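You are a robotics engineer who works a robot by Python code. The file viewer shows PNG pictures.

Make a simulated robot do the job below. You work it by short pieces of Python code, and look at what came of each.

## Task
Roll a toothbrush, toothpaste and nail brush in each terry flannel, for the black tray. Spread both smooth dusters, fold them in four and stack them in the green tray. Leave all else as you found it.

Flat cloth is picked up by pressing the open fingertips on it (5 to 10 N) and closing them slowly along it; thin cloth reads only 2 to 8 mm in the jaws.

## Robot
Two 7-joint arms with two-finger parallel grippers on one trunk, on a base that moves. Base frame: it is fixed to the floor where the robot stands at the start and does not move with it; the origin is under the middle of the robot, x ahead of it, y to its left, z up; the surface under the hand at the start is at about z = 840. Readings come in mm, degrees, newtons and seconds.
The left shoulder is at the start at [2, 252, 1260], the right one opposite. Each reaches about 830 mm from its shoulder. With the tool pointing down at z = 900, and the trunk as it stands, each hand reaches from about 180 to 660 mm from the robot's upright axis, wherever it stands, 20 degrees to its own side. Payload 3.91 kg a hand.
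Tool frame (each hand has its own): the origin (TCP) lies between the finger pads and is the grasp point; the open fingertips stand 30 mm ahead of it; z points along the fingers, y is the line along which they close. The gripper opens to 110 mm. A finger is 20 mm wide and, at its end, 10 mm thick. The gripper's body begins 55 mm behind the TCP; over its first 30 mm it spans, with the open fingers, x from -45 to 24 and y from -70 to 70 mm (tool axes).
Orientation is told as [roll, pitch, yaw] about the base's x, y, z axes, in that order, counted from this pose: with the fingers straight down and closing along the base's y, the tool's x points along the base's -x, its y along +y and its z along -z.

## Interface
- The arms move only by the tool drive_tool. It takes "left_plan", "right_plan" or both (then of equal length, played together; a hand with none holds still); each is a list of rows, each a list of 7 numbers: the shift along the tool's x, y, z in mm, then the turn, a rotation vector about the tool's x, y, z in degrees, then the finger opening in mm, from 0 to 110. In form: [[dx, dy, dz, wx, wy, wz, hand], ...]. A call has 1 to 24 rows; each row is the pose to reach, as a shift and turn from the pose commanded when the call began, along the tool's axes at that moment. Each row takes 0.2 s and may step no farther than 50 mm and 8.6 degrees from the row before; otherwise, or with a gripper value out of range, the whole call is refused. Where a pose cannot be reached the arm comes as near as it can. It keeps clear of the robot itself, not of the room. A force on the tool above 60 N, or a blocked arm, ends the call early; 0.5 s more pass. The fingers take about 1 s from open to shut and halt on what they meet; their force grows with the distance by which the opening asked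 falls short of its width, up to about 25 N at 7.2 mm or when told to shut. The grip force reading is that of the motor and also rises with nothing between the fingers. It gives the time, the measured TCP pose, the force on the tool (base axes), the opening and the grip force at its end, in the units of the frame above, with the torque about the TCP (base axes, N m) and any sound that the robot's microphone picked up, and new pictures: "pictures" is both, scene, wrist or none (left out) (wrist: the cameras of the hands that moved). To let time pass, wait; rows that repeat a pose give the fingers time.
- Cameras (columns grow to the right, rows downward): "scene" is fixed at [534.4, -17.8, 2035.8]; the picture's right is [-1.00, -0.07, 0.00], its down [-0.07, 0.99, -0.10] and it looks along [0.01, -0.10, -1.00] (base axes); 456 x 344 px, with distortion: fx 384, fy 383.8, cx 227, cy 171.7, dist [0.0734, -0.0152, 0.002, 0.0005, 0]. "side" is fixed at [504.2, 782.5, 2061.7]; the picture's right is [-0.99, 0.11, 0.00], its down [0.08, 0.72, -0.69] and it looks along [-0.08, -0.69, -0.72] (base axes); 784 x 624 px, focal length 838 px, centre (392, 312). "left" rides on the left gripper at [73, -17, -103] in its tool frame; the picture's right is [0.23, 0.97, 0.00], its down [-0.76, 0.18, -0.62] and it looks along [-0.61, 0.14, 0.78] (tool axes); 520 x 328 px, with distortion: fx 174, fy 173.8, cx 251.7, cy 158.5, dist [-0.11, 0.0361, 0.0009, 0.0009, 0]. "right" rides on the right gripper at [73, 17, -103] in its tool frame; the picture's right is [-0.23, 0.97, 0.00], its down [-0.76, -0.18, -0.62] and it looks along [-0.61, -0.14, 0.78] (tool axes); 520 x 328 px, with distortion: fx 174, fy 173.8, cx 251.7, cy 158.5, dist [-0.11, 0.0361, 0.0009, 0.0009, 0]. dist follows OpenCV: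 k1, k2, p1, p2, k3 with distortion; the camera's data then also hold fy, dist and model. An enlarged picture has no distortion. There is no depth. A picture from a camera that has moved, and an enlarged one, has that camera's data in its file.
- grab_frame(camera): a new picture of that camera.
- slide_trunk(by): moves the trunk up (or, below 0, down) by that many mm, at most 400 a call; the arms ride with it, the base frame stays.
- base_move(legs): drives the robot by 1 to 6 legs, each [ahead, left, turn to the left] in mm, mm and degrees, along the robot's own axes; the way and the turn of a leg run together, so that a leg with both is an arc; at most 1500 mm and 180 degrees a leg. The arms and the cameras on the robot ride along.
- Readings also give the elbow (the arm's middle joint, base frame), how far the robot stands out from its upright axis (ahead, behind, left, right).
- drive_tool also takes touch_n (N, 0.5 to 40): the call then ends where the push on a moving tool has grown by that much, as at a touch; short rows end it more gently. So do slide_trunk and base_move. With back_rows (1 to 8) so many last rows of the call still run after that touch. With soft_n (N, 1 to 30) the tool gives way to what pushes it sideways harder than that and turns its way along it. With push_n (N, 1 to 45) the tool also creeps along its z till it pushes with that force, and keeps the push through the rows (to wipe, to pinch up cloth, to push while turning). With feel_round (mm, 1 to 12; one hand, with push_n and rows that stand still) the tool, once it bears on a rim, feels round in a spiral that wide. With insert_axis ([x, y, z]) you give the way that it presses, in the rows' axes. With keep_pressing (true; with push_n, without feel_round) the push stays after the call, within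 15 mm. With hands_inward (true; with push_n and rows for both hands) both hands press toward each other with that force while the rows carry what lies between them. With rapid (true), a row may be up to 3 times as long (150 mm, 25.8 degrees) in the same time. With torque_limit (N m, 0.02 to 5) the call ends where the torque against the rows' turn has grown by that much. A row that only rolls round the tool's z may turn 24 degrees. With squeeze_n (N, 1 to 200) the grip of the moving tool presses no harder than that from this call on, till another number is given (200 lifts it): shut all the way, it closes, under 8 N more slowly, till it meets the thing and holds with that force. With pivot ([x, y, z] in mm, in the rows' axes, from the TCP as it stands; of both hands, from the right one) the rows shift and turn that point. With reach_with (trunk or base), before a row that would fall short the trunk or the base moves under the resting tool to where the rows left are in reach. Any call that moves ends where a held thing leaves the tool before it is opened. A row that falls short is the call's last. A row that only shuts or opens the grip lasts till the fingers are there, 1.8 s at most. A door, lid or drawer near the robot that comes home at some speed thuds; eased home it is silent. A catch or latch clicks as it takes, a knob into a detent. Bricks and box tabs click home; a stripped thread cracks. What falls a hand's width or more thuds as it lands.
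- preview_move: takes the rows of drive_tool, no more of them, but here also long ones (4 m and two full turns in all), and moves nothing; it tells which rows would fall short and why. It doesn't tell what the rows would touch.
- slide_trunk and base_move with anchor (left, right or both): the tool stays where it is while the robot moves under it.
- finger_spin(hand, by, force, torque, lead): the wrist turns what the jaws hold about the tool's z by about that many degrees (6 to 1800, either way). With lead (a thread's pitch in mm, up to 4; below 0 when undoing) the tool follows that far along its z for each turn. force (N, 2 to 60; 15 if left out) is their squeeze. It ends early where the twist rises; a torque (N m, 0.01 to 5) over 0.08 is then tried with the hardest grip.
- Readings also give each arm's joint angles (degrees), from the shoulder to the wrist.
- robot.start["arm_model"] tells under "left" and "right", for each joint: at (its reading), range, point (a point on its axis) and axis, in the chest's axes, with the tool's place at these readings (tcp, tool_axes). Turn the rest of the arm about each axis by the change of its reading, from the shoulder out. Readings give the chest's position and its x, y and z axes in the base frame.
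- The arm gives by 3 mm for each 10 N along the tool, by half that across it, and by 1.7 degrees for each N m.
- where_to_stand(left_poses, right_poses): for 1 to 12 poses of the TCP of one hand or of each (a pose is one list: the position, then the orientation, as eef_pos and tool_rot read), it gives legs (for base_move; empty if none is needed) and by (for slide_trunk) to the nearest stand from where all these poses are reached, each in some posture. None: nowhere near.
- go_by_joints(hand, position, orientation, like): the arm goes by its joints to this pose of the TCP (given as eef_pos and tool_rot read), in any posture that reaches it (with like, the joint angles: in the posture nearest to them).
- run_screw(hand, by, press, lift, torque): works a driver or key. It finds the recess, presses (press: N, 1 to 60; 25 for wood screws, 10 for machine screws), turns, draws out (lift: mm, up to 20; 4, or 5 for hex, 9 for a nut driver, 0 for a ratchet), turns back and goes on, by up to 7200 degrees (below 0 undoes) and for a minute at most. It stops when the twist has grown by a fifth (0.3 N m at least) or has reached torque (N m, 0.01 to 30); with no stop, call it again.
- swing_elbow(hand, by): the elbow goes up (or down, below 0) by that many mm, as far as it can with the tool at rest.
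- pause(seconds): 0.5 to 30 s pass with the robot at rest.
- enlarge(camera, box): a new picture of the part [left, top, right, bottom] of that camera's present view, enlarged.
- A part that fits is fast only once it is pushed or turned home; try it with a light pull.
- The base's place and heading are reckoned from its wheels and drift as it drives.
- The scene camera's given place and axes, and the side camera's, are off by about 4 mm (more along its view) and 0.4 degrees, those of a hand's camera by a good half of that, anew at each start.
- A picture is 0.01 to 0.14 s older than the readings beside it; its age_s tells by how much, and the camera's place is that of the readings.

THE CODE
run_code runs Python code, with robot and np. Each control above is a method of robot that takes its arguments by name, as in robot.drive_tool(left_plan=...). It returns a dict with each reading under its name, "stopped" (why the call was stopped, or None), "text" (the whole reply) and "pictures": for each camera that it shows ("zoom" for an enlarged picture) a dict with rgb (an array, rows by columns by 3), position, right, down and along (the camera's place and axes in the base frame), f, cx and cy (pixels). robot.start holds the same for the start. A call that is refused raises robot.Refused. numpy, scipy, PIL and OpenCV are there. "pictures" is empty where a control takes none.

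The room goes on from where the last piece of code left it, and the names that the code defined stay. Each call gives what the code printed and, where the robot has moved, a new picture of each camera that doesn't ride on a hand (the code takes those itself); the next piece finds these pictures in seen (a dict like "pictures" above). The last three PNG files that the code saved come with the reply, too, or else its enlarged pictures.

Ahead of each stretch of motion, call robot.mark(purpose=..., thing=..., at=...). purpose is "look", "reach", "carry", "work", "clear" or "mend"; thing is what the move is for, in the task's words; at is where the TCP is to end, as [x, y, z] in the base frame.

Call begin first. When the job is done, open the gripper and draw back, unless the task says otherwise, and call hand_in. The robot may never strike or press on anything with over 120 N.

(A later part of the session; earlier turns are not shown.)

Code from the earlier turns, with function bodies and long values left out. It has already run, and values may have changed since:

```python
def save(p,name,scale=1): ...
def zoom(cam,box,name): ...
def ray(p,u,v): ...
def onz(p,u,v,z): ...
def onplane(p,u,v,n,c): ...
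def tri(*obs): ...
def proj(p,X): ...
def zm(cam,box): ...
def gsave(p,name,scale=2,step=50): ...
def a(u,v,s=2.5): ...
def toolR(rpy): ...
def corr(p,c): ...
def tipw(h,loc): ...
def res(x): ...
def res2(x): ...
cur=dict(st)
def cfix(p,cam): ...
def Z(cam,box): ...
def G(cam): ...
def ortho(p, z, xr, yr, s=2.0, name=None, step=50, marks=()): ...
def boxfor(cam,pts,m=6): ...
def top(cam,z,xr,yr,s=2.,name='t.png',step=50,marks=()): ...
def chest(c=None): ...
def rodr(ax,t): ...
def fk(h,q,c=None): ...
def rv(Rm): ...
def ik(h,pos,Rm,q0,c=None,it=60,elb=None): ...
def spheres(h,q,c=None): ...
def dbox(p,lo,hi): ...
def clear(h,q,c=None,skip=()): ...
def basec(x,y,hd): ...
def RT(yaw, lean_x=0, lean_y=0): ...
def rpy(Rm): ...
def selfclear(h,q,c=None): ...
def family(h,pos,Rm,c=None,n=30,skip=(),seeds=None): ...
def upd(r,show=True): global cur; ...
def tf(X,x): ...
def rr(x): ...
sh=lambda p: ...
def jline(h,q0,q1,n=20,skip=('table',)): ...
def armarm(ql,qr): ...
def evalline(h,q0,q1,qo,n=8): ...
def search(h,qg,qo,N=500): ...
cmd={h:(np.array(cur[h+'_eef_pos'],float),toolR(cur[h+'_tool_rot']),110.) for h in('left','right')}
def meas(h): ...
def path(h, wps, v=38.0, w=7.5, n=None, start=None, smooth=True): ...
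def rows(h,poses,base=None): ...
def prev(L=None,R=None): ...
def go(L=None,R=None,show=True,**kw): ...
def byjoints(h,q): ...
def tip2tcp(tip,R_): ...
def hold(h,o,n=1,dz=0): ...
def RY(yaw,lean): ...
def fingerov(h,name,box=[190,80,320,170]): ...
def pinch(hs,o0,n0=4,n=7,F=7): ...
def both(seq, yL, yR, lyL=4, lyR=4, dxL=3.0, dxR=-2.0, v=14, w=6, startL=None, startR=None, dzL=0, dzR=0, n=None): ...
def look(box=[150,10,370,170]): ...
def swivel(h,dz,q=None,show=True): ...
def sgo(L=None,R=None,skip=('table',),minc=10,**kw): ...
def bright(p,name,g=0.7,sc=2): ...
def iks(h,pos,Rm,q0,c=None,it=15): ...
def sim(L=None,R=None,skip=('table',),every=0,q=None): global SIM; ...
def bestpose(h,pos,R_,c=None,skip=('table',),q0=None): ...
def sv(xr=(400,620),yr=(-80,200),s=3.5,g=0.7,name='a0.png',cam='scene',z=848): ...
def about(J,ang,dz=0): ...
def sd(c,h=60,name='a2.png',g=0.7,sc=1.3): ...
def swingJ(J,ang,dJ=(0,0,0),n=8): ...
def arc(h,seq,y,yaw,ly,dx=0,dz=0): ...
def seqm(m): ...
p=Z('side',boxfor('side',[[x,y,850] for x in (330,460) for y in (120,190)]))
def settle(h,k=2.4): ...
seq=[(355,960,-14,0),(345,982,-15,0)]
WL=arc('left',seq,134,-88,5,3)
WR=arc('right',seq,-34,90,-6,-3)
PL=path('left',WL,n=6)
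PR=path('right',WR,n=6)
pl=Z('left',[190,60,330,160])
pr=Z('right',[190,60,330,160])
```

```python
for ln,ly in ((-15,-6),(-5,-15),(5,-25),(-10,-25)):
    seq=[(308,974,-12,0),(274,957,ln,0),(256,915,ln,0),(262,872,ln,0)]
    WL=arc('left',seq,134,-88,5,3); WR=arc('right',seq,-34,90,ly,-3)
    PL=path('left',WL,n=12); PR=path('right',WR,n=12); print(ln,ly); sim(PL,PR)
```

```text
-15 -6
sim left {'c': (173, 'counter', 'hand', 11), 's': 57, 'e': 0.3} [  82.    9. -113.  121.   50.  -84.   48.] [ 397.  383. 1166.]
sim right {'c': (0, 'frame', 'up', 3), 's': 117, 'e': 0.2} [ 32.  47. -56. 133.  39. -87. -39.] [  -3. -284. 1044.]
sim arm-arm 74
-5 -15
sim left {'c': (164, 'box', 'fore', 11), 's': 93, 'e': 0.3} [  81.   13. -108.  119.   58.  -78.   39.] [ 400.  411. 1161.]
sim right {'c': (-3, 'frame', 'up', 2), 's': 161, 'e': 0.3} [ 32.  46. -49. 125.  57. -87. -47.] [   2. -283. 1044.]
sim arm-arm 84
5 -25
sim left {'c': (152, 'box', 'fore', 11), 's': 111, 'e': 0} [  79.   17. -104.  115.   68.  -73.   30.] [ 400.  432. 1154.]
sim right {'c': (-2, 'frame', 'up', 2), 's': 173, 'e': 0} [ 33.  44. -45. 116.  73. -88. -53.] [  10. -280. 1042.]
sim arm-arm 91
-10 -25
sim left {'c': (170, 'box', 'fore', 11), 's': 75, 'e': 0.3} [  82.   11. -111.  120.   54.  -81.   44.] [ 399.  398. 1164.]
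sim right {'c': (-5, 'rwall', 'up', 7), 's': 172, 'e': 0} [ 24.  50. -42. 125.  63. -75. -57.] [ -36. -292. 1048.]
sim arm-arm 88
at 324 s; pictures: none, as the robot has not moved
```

```python
for dz in (-50,-70):
    qr=swivel('right',dz)
    for ln,ly in ((-15,-8),(-10,-18),(-20,-12)):
        seq=[(308,974,-14,0),(274,957,ln,0),(256,915,ln,0),(262,872,ln,0)]
        WL=arc('left',[(x,z,max(l,-6),o) for x,z,l,o in seq],134,-88,5,3); WR=arc('right',seq,-34,90,ly,-3)
        PL=path('left',WL,n=12); PR=path('right',WR,n=12); print(ln,ly); sim(PL,PR,q={'left':np.array(cur['left_joint angles']),'right':qr})
```

```text
swivel -50 [  40.   28.  -36.  125.   47. -112.  -49.] [  88. -220. 1021.] [(60, 'frame', 'up'), (63, 'grey', 'fore'), (78, 'rwall', 'up')] 157
-15 -8
sim left {'c': (166, 'box', 'fore', 11), 's': 89, 'e': 0.3} [  81.   13. -109.  119.   57.  -78.   40.] [ 400.  408. 1162.]
sim right {'c': (51, 'frame', 'up', 2), 's': 116, 'e': 0.3} [ 17.  38. -38. 132.  36. -94. -52.] [ -37. -238.  996.]
sim arm-arm 78
-10 -18
sim left {'c': (166, 'box', 'fore', 11), 's': 89, 'e': 0.3} [  81.   13. -109.  119.   57.  -78.   40.] [ 400.  408. 1162.]
sim right {'c': (41, 'grey', 'fore', 3), 's': 139, 'e': 0.3} [ 15.  37. -29. 127.  50. -93. -60.] [ -43. -232.  991.]
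sim arm-arm 86
-20 -12
sim left {'c': (166, 'box', 'fore', 11), 's': 89, 'e': 0.3} [  81.   13. -109.  119.   57.  -78.   40.] [ 400.  408. 1162.]
sim right {'c': (50, 'frame', 'up', 2), 's': 118, 'e': 0} [ 11.  40. -33. 134.  36. -86. -56.] [ -67. -240.  997.]
sim arm-arm 83
swivel -70 [  40.   27.  -35.  125.   46. -113.  -50.] [  87. -215. 1018.] [(65, 'frame', 'up'), (66, 'grey', 'fore'), (83, 'rwall', 'up')] 156
-15 -8
sim left {'c': (166, 'box', 'fore', 11), 's': 89, 'e': 0.3} [  81.   13. -109.  119.   57.  -78.   40.] [ 400.  408. 1162.]
sim right {'c': (55, 'frame', 'up', 2), 's': 114, 'e': 0.3} [ 16.  37. -37. 132.  35. -95. -53.] [ -39. -234.  993.]
sim arm-arm 78
-10 -18
sim left {'c': (166, 'box', 'fore', 11), 's': 89, 'e': 0.3} [  81.   13. -109.  119.   57.  -78.   40.] [ 400.  408. 1162.]
sim right {'c': (44, 'grey', 'fore', 3), 's': 138, 'e': 0.3} [ 15.  36. -28. 127.  49. -94. -60.] [ -44. -229.  989.]
sim arm-arm 86
-20 -12
sim left {'c': (166, 'box', 'fore', 11), 's': 89, 'e': 0.3} [  81.   13. -109.  119.   57.  -78.   40.] [ 400.  408. 1162.]
sim right {'c': (55, 'frame', 'up', 2), 's': 116, 'e': 0} [ 10.  39. -32. 134.  36. -87. -58.] [ -69. -234.  993.]
sim arm-arm 83
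at 324 s; pictures: none, as the robot has not moved
```

```python
robot.mark(purpose='work',thing='red flannel',at=cur['right_eef_pos'])
upd(robot.swing_elbow(hand='right',by=-50))
cmd['right']=meas('right')+(0.,)
seq=[(308,974,-19,0),(274,957,-19,0)]
WL=arc('left',[(308,974,-10,0),(274,957,-6,0)],134,-88,5,3); WR=arc('right',seq,-34,90,-10,-3)
PL=path('left',WL,n=7); PR=path('right',WR,n=7)
robot.mark(purpose='work',thing='red flannel',at=WL[-1][0].round(0).tolist())
sgo(PL,PR)
bright(Z('left',[210,50,370,170]),'a1.png',0.6,2); bright(Z('right',[150,50,310,170]),'a2.png',0.6,2)
sv(xr=(240,460),yr=(-110,200),s=2.8)
```

```text
t=324.8 stop=None
 l p=[341.6, 136.6, 1011.4] rpy=[14.5, -5.1, -89.4] w=4.5 gf=11.9 F=[0.1, -1.6, 0.1] q=[94, 18, -100, 121, 67, -85, 32] el=[417, 432, 1242] clr=[(218, 'box', 'hand'), (245, 'brail', 'fore')]
 r p=[334.8, -37.0, 1010.6] rpy=[-14.9, -6.0, 91.6] w=4.5 gf=12.4 F=[0.2, 1.3, 0.0] q=[40, 28, -36, 125, 47, -112, -49] el=[88, -221, 1022] clr=[(59, 'frame', 'up'), (62, 'grey', 'fore')] ['stops so far: 2']
sim left {'c': (220, 'box', 'hand', 6), 's': 101, 'e': 0.2} [  89.   15. -100.  124.   69.  -84.   39.] [ 412.  415. 1212.]
sim right {'c': (48, 'frame', 'up', 2), 's': 124, 'e': 0.3} [  25.   37.  -32.  140.   45. -103.  -49.] [  -2. -246. 1007.]
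sim arm-arm 79
preview: every row is in reach
t=326.9 stop=None
 l p=[275.2, 136.1, 987.6] rpy=[5.8, -4.9, -88.6] w=4.5 gf=12.2 F=[0.1, -1.9, 0.2] q=[89, 15, -100, 124, 70, -84, 39] el=[412, 415, 1212] clr=[(221, 'box', 'hand'), (249, 'counter', 'hand')]
 r p=[261.1, -38.9, 985.3] rpy=[-19.3, -9.4, 93.4] w=4.5 gf=12.7 F=[0.3, 1.9, -0.1] q=[29, 42, -38, 140, 48, -98, -44] el=[3, -271, 1031] clr=[(27, 'rwall', 'up'), (37, 'frame', 'up')] ["left joints allow a turn about the tool's z of: [220.0, -150.0]", "right joints allow a turn about the tool's z of: [230.0, -140.0]", 'stops so far: 2']
at 327 s; pictures: scene, side, a1.png, a2.png, a0.png
```

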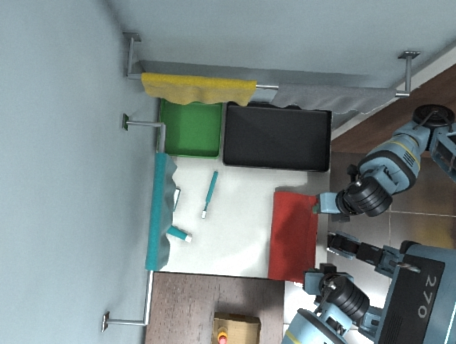

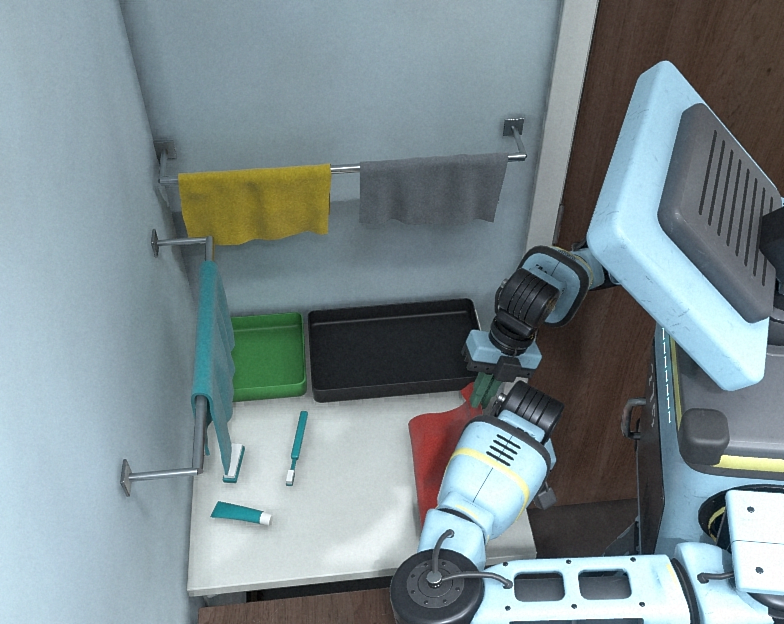

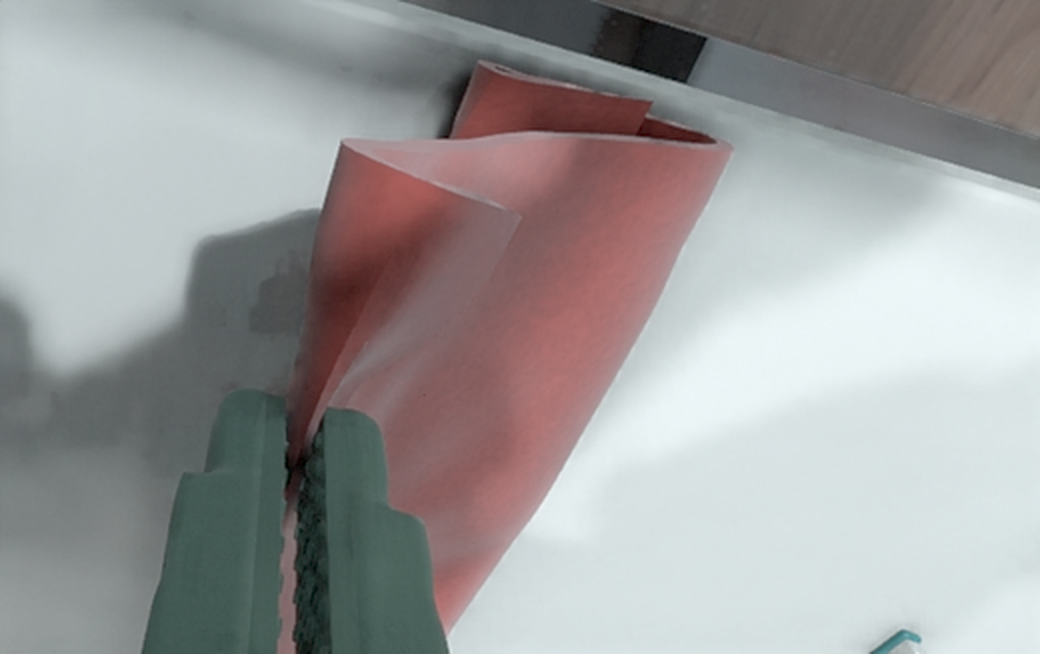

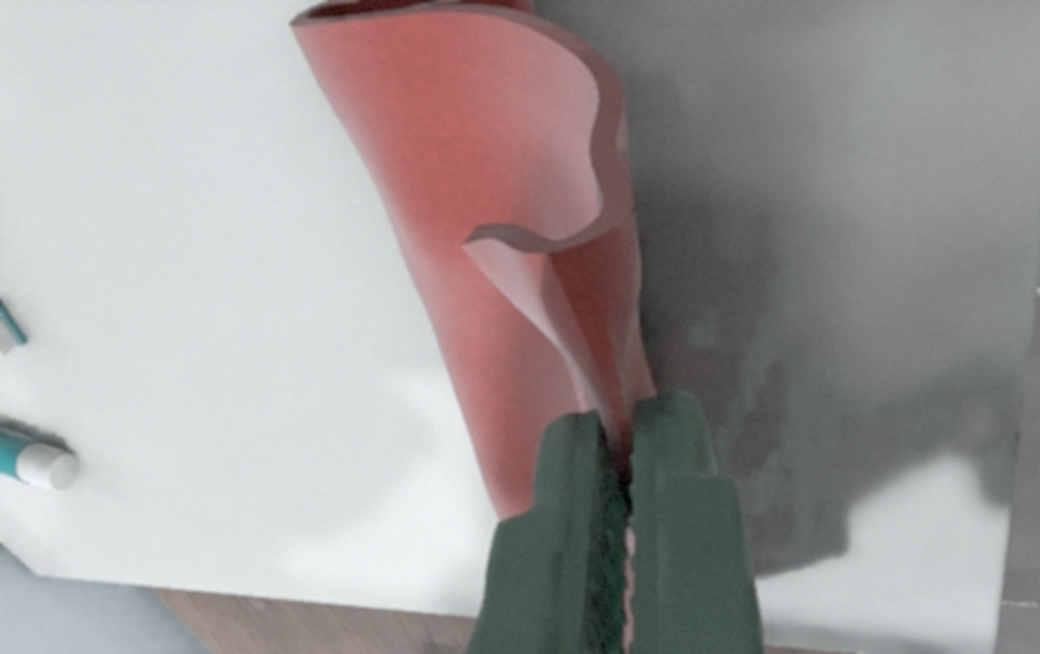

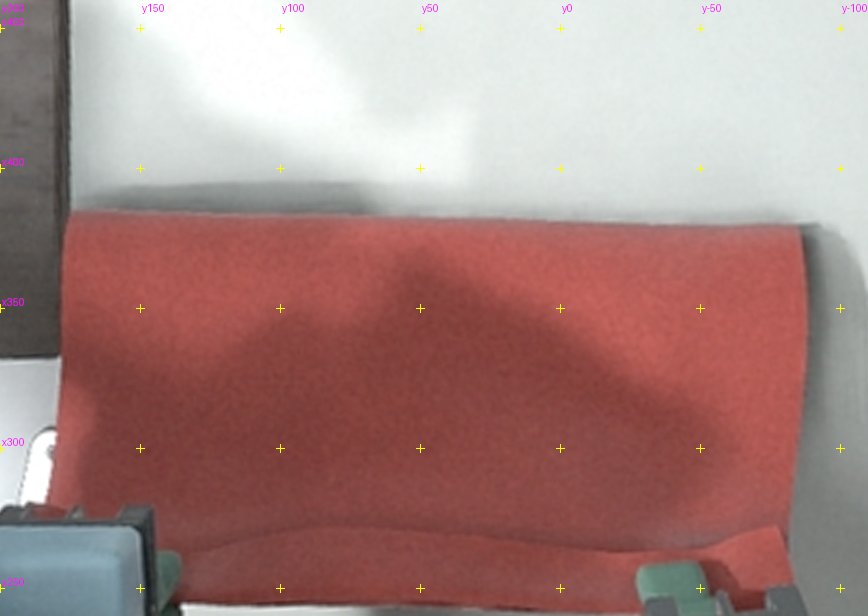

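```python
seqL=[(256,918,-6,0),(254,885,-6,0),(260,866,-6,0)]
WL=arc('left',seqL,134,-88,5,3); WR=arc('right',[(x,z,-12,o) for x,z,l,o in seqL],-34,90,-6,-3)
PL=path('left',WL,n=6); PR=path('right',WR,n=6)
robot.mark(purpose='work',thing='red flannel',at=WL[-1][0].round(0).tolist())
sgo(PL,PR)
bright(Z('left',[210,20,410,170]),'a1.png',0.6,2); bright(Z('right',[110,20,310,170]),'a2.png',0.6,2)
sv(xr=(200,460),yr=(-110,200),s=2.8)
```

```text
sim left {'c': (161, 'box', 'fore', 5), 's': 89, 'e': 0} [  80.   13. -109.  119.   57.  -78.   40.] [ 398.  408. 1157.]
sim right {'c': (31, 'rwall', 'up', 0), 's': 122, 'e': 0} [ 24.  41. -46. 131.  38. -94. -46.] [ -15. -256. 1013.]
sim arm-arm 76
preview: every row is in reach
t=329.7 stop=None
 l p=[260.8, 136.8, 897.8] rpy=[5.5, -5.0, -88.6] w=4.5 gf=11.7 F=[-0.2, -2.3, 0.4] q=[81, 13, -109, 119, 57, -78, 40] el=[400, 408, 1160] clr=[(163, 'box', 'fore'), (164, 'counter', 'hand')]
 r p=[250.2, -37.2, 896.5] rpy=[-12.1, -5.8, 91.3] w=4.5 gf=12.1 F=[0.3, 2.5, 0.2] q=[24, 41, -46, 131, 39, -94, -46] el=[-14, -258, 1015] clr=[(40, 'rwall', 'up'), (58, 'frame', 'up')] ["left joints allow a turn about the tool's z of: [230.0, -170.0]", "right joints allow a turn about the tool's z of: [170.0, -180.0]", 'stops so far: 2']
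at 330 s; pictures: scene, side, a1.png, a2.png, a0.png
```

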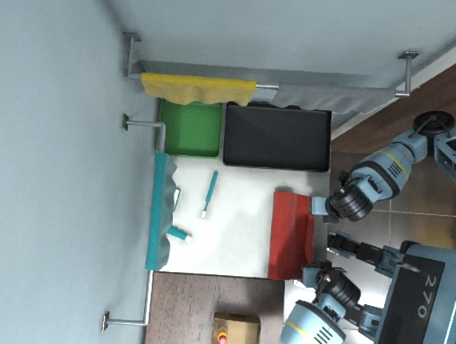

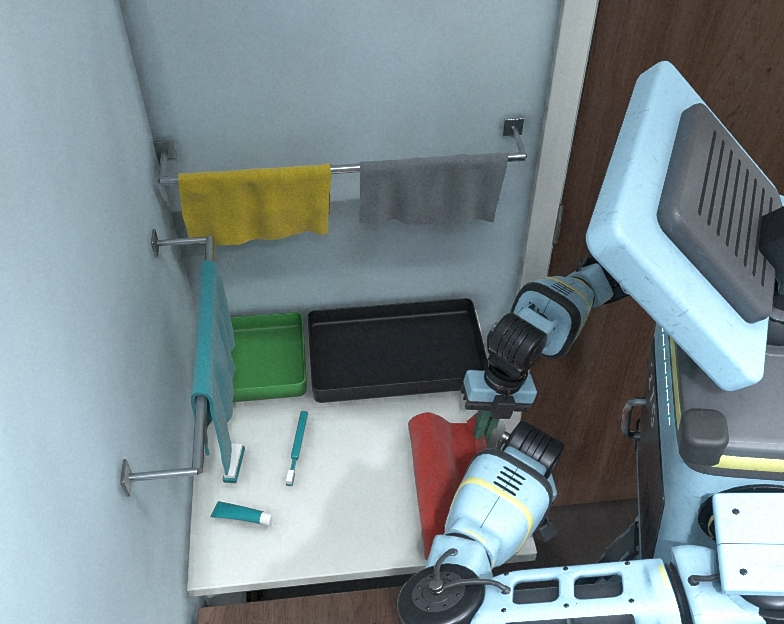

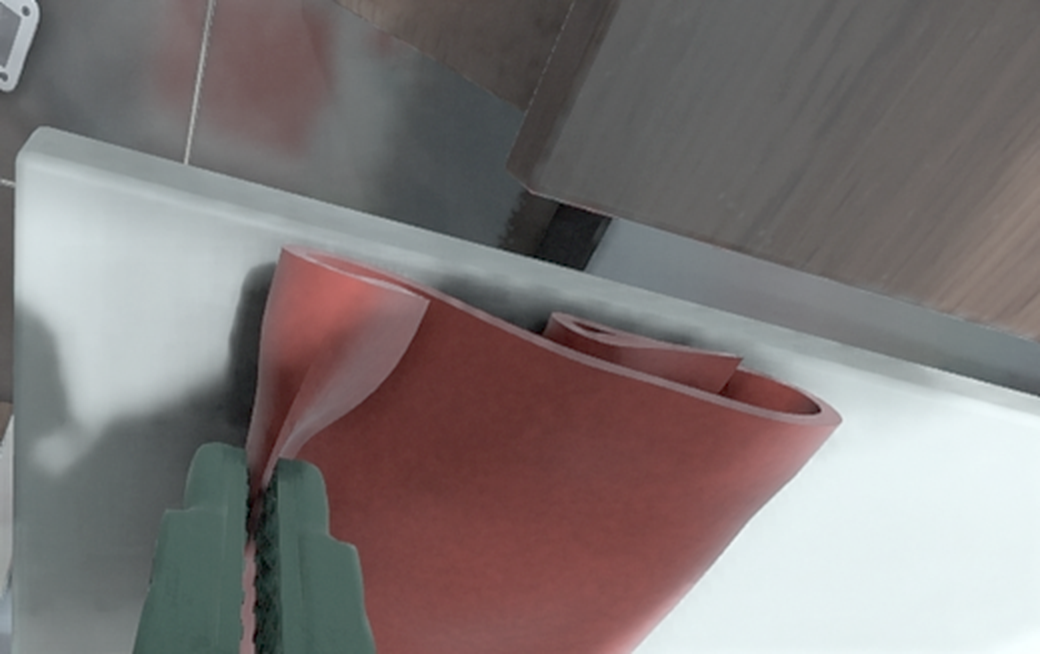

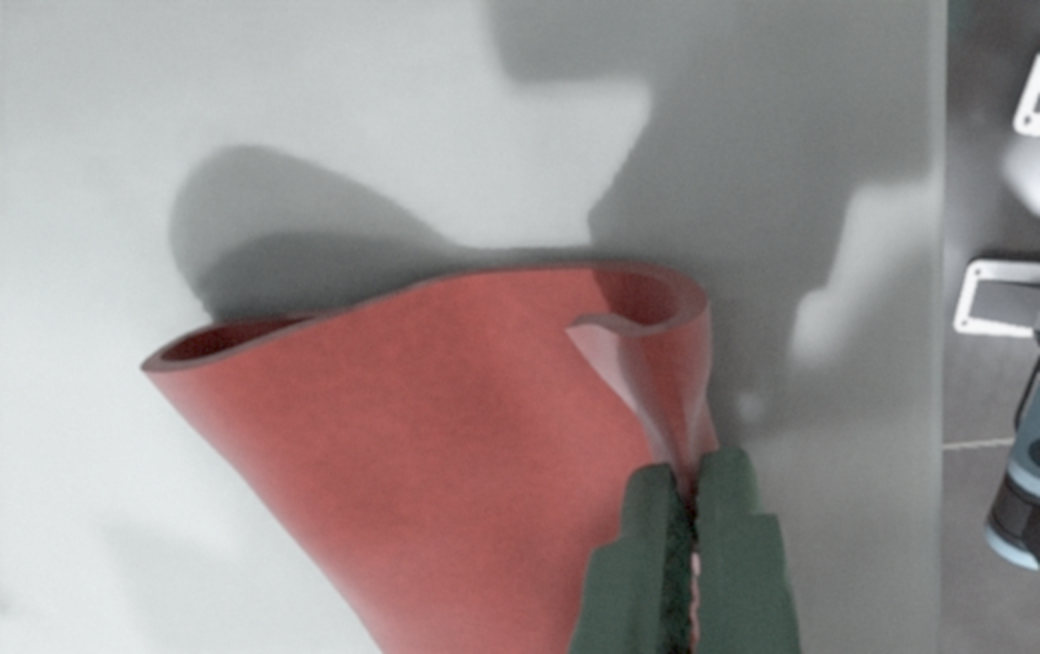

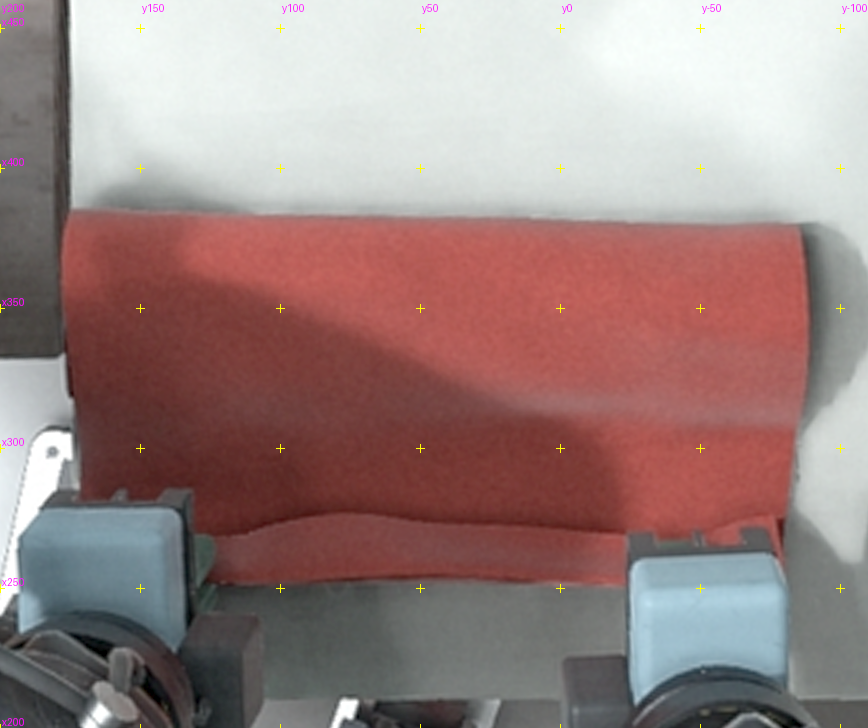

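```python
def simW(h,W,q0=None,start=None,v=30,w=7.5,every=0):
    PL=path(h,W,v=v,w=w,start=start); q={k:np.array(cur[k+'_joint angles']) for k in cmd}
    if q0 is not None: q[h]=q0
    return sim(PL if h=='left' else None,PL if h=='right' else None,q=q,skip=('table','trays'),every=every)[h]
for yaw,ly in ((90,0),(90,-12),(90,10),(90,20)):
    Rk=RT(yaw,0,ly); Rp=rodr([0,0,1],np.radians(90))@Rk
    print('yaw',yaw,'ly',ly)
    for y in (-204,-278):
        print(y,bestpose('right',tip2tcp([380,y,848],Rp),Rp,skip=('table','trays')))
    print('pick',bestpose('right',tip2tcp([352,45,846],Rk),Rk))
for ln in (0,-15,-30):
    Rp=RY(0,ln); Rk=RY(90,ln); print('CW lean',ln)
    for y in (-204,-278): print(y,bestpose('right',tip2tcp([380,y,848],Rp),Rp,skip=('table','trays')))
```

```text
yaw 90 ly 0
-204 (-11, (-11, 'frame', 'up'), 226, array([  55.,   43.,  -60.,   87.,   61.,  -87., -159.]), array([  85., -291., 1097.]))
-278 None
pick (106, (106, 'trays', 'up'), 141, array([  47.,   18.,  -62.,  100.,   44., -102.,  -41.]), array([ 135., -170., 1021.]))
yaw 90 ly -12
-204 (-28, (-28, 'grey', 'fore'), 223, array([  73.,   39.,  -85.,   74.,   79.,  -86., -160.]), array([ 140., -283., 1150.]))
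-278 (-18, (-18, 'grey', 'fore'), 116, array([ 98., -12., 136.,  64.,  53.,  58., -52.]), array([ 276.,  -82., 1246.]))
pick (99, (99, 'trays', 'fore'), 139, array([ 40.,  20., -51., 101.,  48., -98., -50.]), array([ 104., -174., 1002.]))
yaw 90 ly 10
-204 (-23, (-23, 'frame', 'up'), 239, array([  51.,   49.,  -60.,   96.,   57.,  -77., -155.]), array([  53., -308., 1100.]))
-278 (-53, (-53, 'frame', 'up'), 261, array([  77.,   56.,  -96.,   87.,   76.,  -58., -160.]), array([  65., -338., 1187.]))
pick (52, (52, 'grey', 'up'), 159, array([ 63.,  17., -84.,  98.,  53., -99., -28.]), array([ 188., -178., 1080.]))
yaw 90 ly 20
-204 (4, (4, 'rwall', 'up'), 232, array([  35.,   48.,  -43.,  103.,   46.,  -74., -158.]), array([  10., -294., 1060.]))
-278 (-45, (-45, 'rwall', 'up'), 268, array([  61.,   61.,  -78.,   94.,   63.,  -54., -158.]), array([  21., -343., 1156.]))
pick (64, (64, 'grey', 'up'), 150, array([  68.,   12.,  -92.,   94.,   53., -103.,  -23.]), array([ 213., -152., 1097.]))
CW lean 0
-204 (32, (32, 'grey', 'wrist'), 178, array([  38.,   29.,  -29.,   87.,   39., -103.,    8.]), array([  76., -228., 1021.]))
-278 (10, (10, 'rwall', 'wrist'), 179, array([  39.,   29.,  -18.,   78.,   34., -103.,   -6.]), array([  78., -230., 1024.]))
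CW lean -15
-204 (39, (39, 'grey', 'wrist'), 94, array([  23.,   10.,    1.,  100.,   14., -101.,  -14.]), array([  45., -122.,  954.]))
-278 (10, (10, 'rwall', 'wrist'), 126, array([ 27.,  16.,   6.,  91.,  19., -98., -20.]), array([  52., -162.,  970.]))
CW lean -30
-204 (58, (58, 'grey', 'wrist'), 82, array([ 14.,   8.,   6., 107.,  17., -86., -18.]), array([  -2., -100.,  937.]))
-278 (10, (10, 'rwall', 'wrist'), 113, array([ 18.,  14.,  12.,  99.,  25., -85., -24.]), array([   8., -141.,  950.]))
at 330 s; pictures: none, as the robot has not moved
```

```python
cl,cr=cmd['left'],cmd['right']
PL=[(cl[0]+[-3,0,2],cl[1],16),(cl[0]+[-8,0,5],cl[1],22)]; PR=[(cr[0]+[-3,0,2],cr[1],16),(cr[0]+[-8,0,5],cr[1],22)]
WL=[(cl[0]+[-12,6,45],cl[1],26),(np.array([340,230,990.]),RT(-90,0,8),30),(np.array([470,310,1030.]),RT(-90,0,10),30)]
Rk=RT(-92,0,0)
WR=[(cr[0]+[-8,4,42],RT(80,-10,-4),30),(np.array([310,0,945.]),RT(20,-8,0),50),(np.array([340,30,945.]),RT(-40,-4,0),70),(tip2tcp([348,48,908],Rk),Rk,88)]
PR+=path('right',WR,start=PR[-1],w=8.4); PL+=path('left',WL,start=PL[-1],n=11)
print(len(PR))
robot.mark(purpose='reach',thing='red roll',at=WR[-1][0].round(0).tolist())
sgo(PL,PR)
gsave(Z('right',[110,10,410,230]),'a2.png',2)
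sv(xr=(190,460),yr=(-110,200),s=2.8)
p=Z('side',boxfor('side',[[x,y,843] for x in (200,420) for y in (-110,180)]));bright(p,'a1.png',0.7,1.3)
```

```text
24
sim left {'c': (147, 'box', 'hand', 7), 's': 82, 'e': 0.1} [ 97.  54. -98. 113.  90. -73. -15.] [ 365.  630. 1257.]
sim right {'c': (24, 'frame', 'up', 5), 's': 117, 'e': 0.1} [  60.   21.  -70.  106.   58. -103.  151.] [ 170. -199. 1076.]
sim arm-arm 71
preview: right hand would fall short: row 24 (row 24: joint 7 at its end (1 is at the shoulder); short by 0.0 mm and 26.0 degrees; another posture of the arm reaches the last pose; with reach_with the robot looks for a place from which the rows are in reach)
Traceback (most recent call last):
  File "code149", line 9, in <module>
    sgo(PL,PR)
    ~~~^^^^^^^
  File "code39", line 33, in sgo
    if not t.startswith('every'): raise RuntimeError('gate: preview')
                                  ^^^^^^^^^^^^^^^^^^^^^^^^^^^^^^^^^^^
RuntimeError: gate: preview
at 330 s; pictures: scene, side
```

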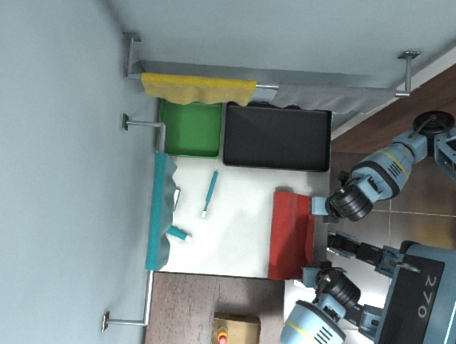

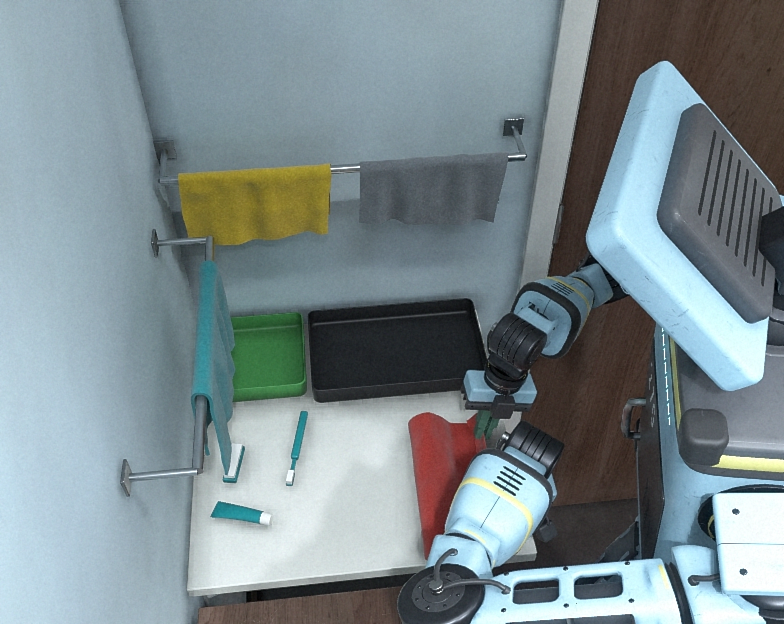

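```python
def sgo2(L=None,R=None,parts=2,**kw):
    n=max(len(L or []),len(R or [])); sim(L,R,kw.get('skip',('table',)))
    b=np.linspace(0,n,parts+1).round().astype(int)
    for i0,i1 in zip(b,b[1:]):
        f=lambda P:[P[min(k,len(P)-1)] for k in range(i0,i1)] if P else None
        r=sgo(f(L),f(R),show=(i1==n),**kw)
        if r['stopped']: return r
    return r
PR=PR[:2]
WR=[(cr[0]+[-6,4,38],RT(80,-12,-4),30),(np.array([310,0,936.]),RT(20,-12,-3),50),(np.array([338,30,936.]),RT(-40,-7,-3),70),(tip2tcp([348,48,902],Rk),Rk,88)]
PR+=path('right',WR,start=PR[-1],w=8.4)
sgo2(PL,PR)
gsave(Z('right',[110,10,410,230]),'a2.png',2)
sv(xr=(190,460),yr=(-110,200),s=2.8)
p=Z('side',boxfor('side',[[x,y,843] for x in (200,420) for y in (-110,180)]));bright(p,'a1.png',0.7,1.3)
```

```text
sim left {'c': (147, 'box', 'hand', 7), 's': 82, 'e': 0.1} [ 97.  54. -98. 113.  90. -73. -15.] [ 365.  630. 1257.]
sim right {'c': (36, 'frame', 'up', 5), 's': 115, 'e': 0.2} [  59.   21.  -70.  106.   57. -103.  150.] [ 168. -197. 1071.]
sim arm-arm 71
sim left {'c': (147, 'box', 'hand', 7), 's': 82, 'e': 0.1} [ 96.  52. -99. 117.  87. -73.  -9.] [ 370.  622. 1254.]
sim right {'c': (36, 'frame', 'up', 5), 's': 115, 'e': 0.2} [  42.   29.  -55.  122.   42. -103.   44.] [  89. -224. 1025.]
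sim arm-arm 71
preview: every row is in reach
sim left {'c': (157, 'brail', 'wrist', 0), 's': 232, 'e': 0} [ 96.  54. -97. 113.  89. -74. -15.] [ 365.  631. 1254.]
sim right {'c': (56, 'grey', 'up', 11), 's': 138, 'e': 0} [  57.   21.  -68.  106.   55. -104.  149.] [ 165. -194. 1065.]
sim arm-arm 152
preview: every row is in reach
t=336.2 stop=None
 l p=[471.1, 309.2, 1030.3] rpy=[-0.3, -9.7, -90.0] w=30.5 gf=0.0 F=[0.3, -0.5, 0.2] q=[96, 53, -97, 113, 90, -74, -15] el=[366, 629, 1255] clr=[(154, 'brail', 'wrist'), (173, 'box', 'hand')]
 r p=[347.5, 47.2, 932.5] rpy=[0.2, -0.1, -92.0] w=88.5 gf=0.0 F=[0.1, 0.3, 0.2] q=[56, 21, -67, 106, 54, -105, 149] el=[162, -192, 1061] clr=[(61, 'grey', 'up'), (88, 'frame', 'up')] ["left joints allow a turn about the tool's z of: [150.0, -180.0]", "right joints allow a turn about the tool's z of: [30.0, -330.0]", 'stops so far: 2']
at 336 s; pictures: scene, side, a2.png, a0.png, a1.png
```

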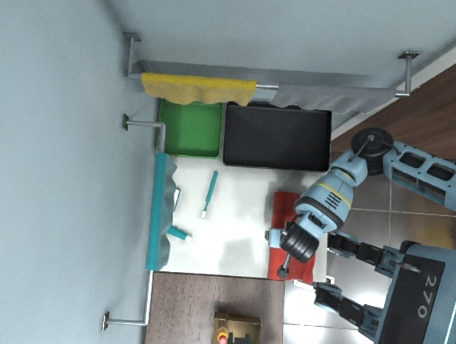

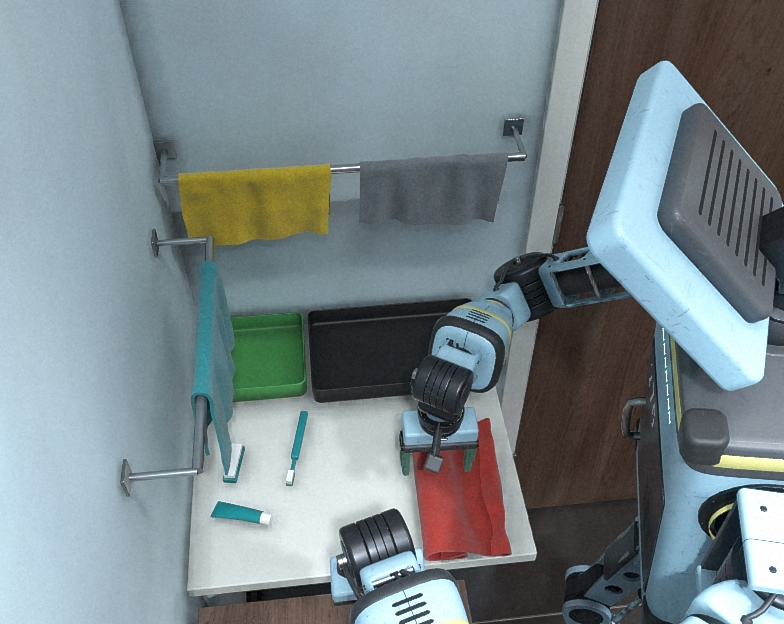

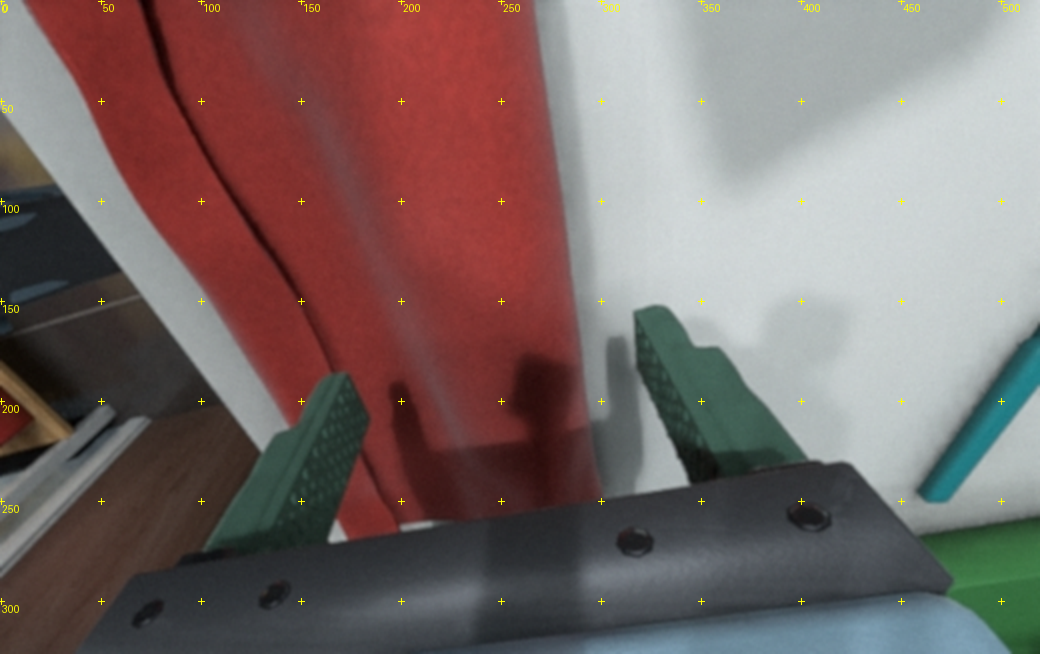

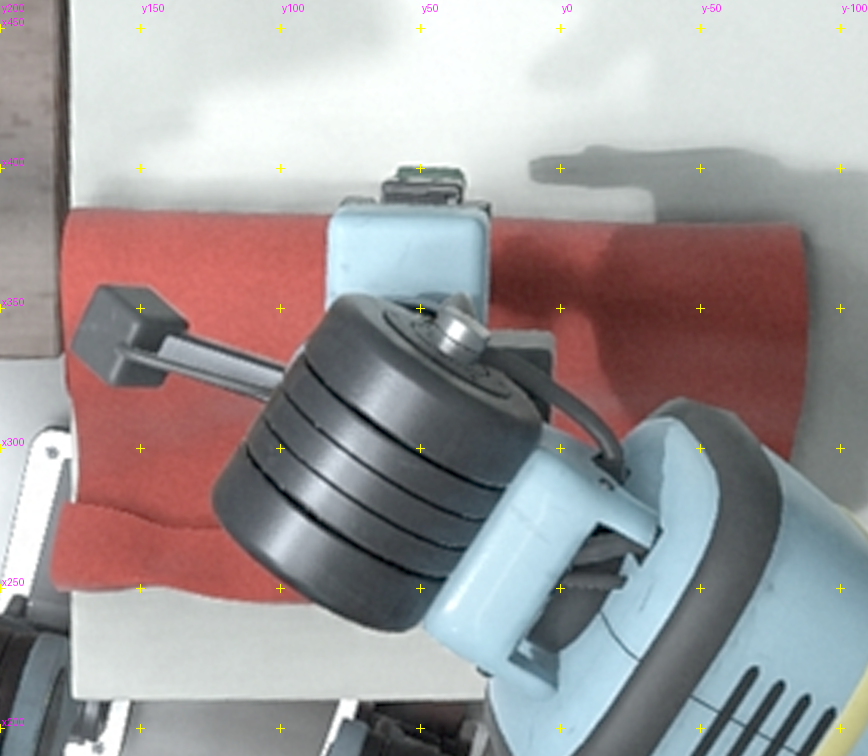

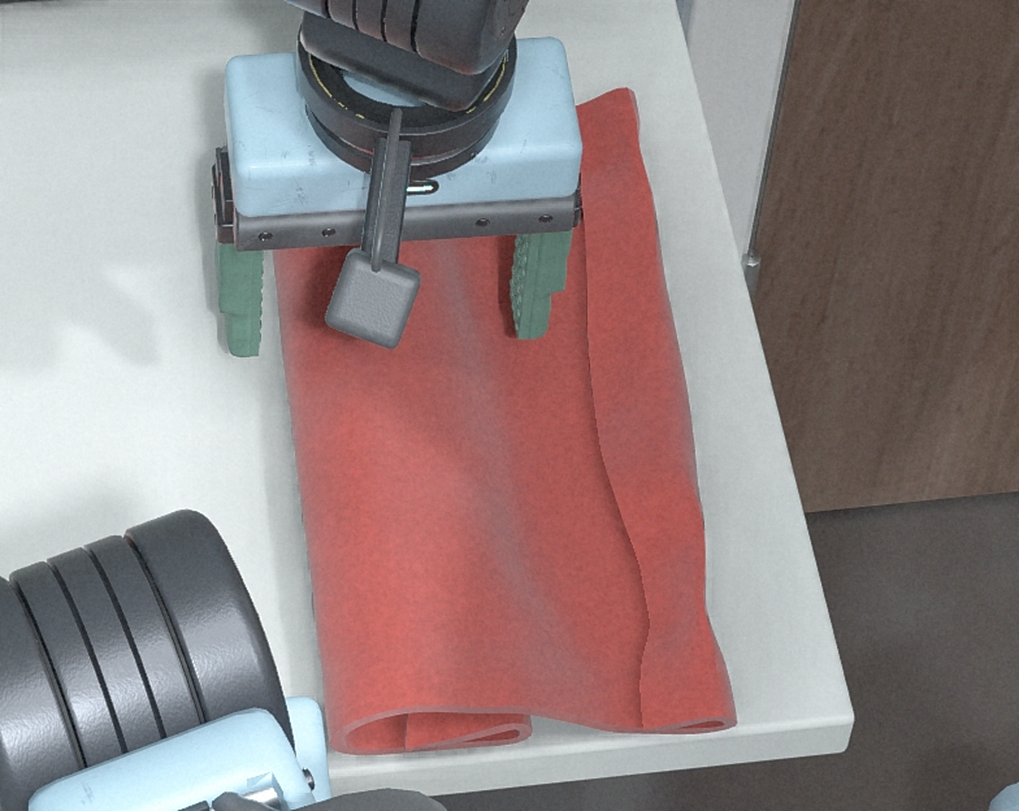

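```python
cmd['right']=meas('right')+(88.,)
Rk=RT(-91,0,0); tk=tip2tcp([353,52,846.5],Rk)
robot.mark(purpose='reach',thing='red roll',at=tk.round(0).tolist())
sgo(R=path('right',[(tk+[0,0,25],Rk,92),(tk,Rk,92)],v=14),show=False)
go(R=[(tk,Rk,o) for o in (82,72,63,55,48,42,36,30,30)],squeeze_n=5)
gsave(Z('right',[110,10,410,230]),'a2.png',2)
p=Z('side',boxfor('side',[[x,y,843] for x in (200,420) for y in (-110,180)]));bright(p,'a1.png',0.7,1.3)
```

```text
sim right {'c': (65, 'grey', 'up', 0), 's': 153, 'e': 0.2} [ 53.  19. -70.  99.  50. -98. 145.] [ 153. -182. 1045.]
sim arm-arm 154
preview: every row is in reach
t=342.3 stop=None
 l p=[471.1, 309.3, 1030.5] rpy=[-0.2, -9.7, -90.0] w=30.5 gf=0.1 F=[0.4, -0.4, 0.2] q=[96, 53, -97, 113, 90, -74, -15] el=[366, 629, 1255] clr=[(154, 'brail', 'wrist'), (173, 'box', 'hand')]
 r p=[352.6, 52.3, 877.3] rpy=[-0.2, 0.0, -90.9] w=41.5 gf=4.7 F=[0.0, 0.0, 2.5] q=[52, 19, -70, 99, 50, -98, 144] el=[152, -180, 1043] clr=[(84, 'grey', 'up'), (100, 'frame', 'up')] ["right joints allow a turn about the tool's z of: [50.0, -330.0]", 'stops so far: 2']
at 342 s; pictures: scene, side, a2.png, a1.png
```

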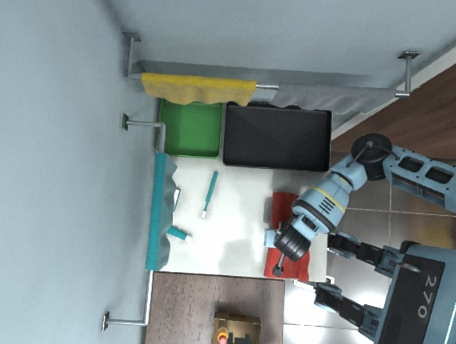

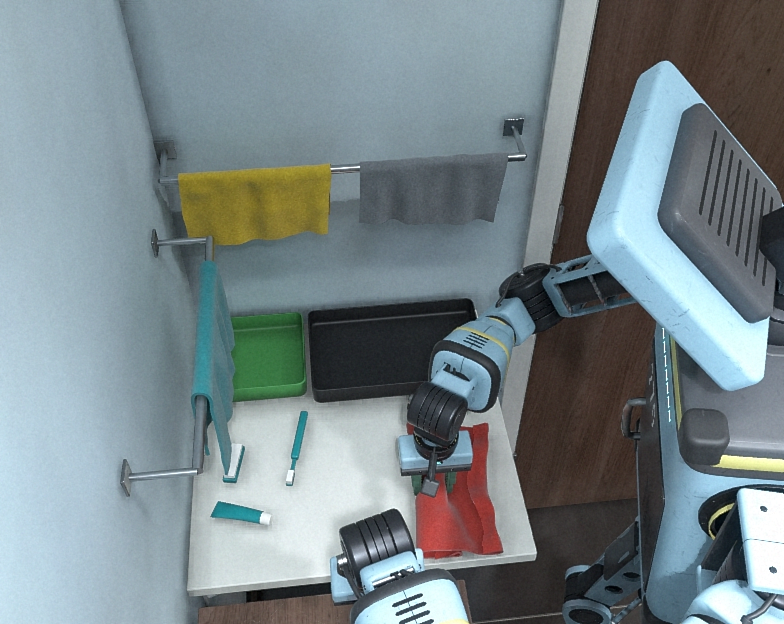

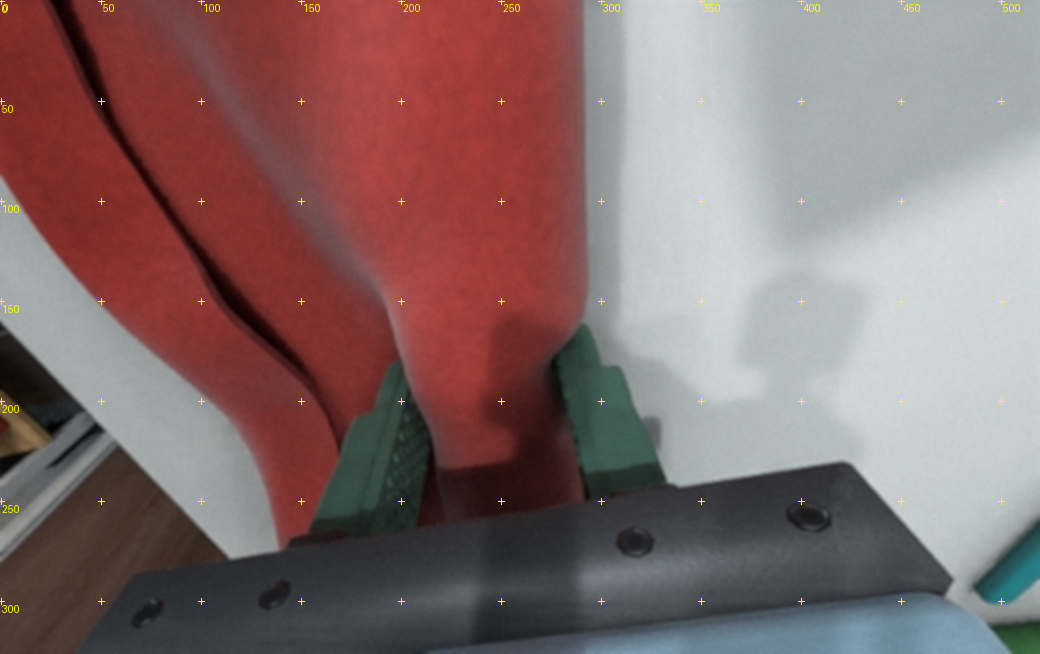

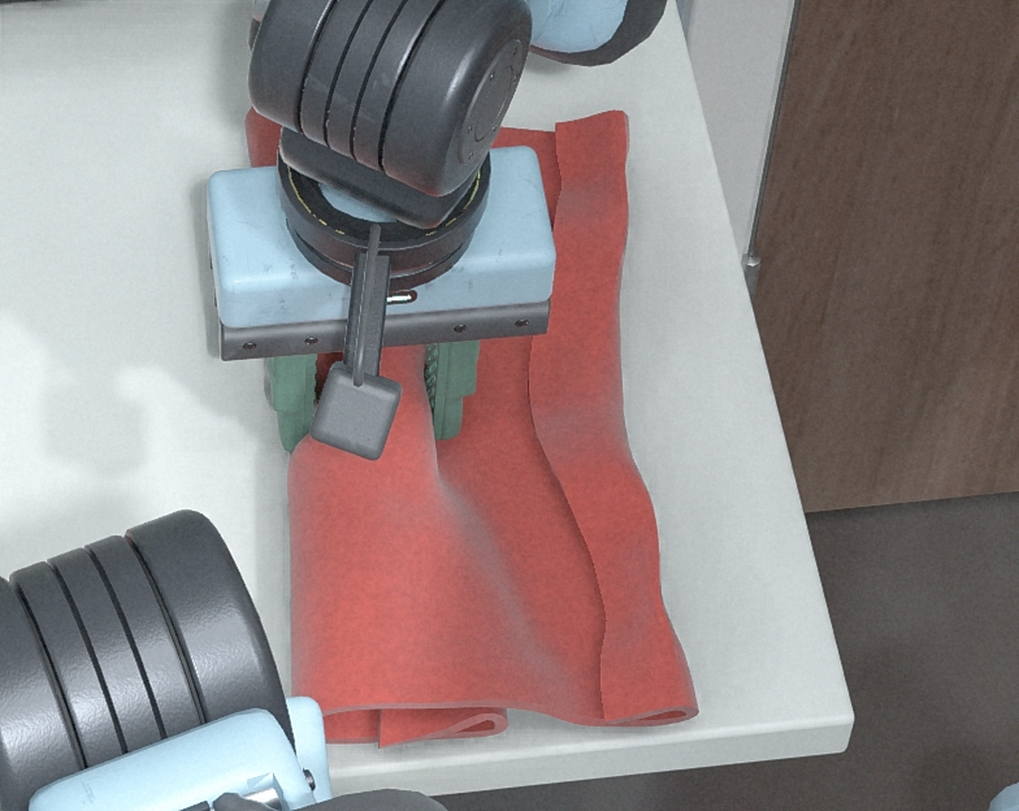

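```python
tl_=tip2tcp([353,50,895],Rk)
robot.mark(purpose='carry',thing='red roll',at=tl_.round(0).tolist())
sgo(R=path('right',[(tl_,Rk,30)],v=10))
gsave(Z('right',[60,0,460,230]),'a2.png',2)
p=Z('side',boxfor('side',[[x,y,z] for x in (230,420) for y in (-110,180) for z in (843,900)]));bright(p,'a1.png',0.7,1.3)
bright(Z('left',[120,140,260,260]),'a0.png',0.7,2)
```

```text
sim right {'c': (59, 'grey', 'up', 4), 's': 154, 'e': 0.1} [  57.   20.  -68.  104.   55. -103.  148.] [ 165. -190. 1063.]
sim arm-arm 150
preview: every row is in reach
t=343.8 stop=stopped in row 5 (right hand): the held thing left the tool; the commanded pose is now the measured one
 l p=[471.2, 309.3, 1030.5] rpy=[-0.2, -9.7, -90.0] w=30.5 gf=0.0 F=[0.2, -0.4, -0.1] q=[96, 54, -97, 113, 90, -74, -15] el=[366, 629, 1255] clr=[(155, 'brail', 'wrist'), (173, 'box', 'hand')]
 r p=[353.0, 50.2, 925.9] rpy=[0.0, -0.1, -90.9] w=31.0 gf=0.0 F=[0.2, 0.5, -0.1] q=[56, 20, -67, 104, 54, -104, 147] el=[164, -187, 1059] clr=[(65, 'grey', 'up'), (93, 'frame', 'up')] ["right joints allow a turn about the tool's z of: [30.0, -330.0]", 'stops so far: 2', 'stopped in row 5 (right hand): the held thing left the tool; the commanded pose is now the measured one']
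at 344 s; pictures: scene, side, a2.png, a1.png, a0.png
```

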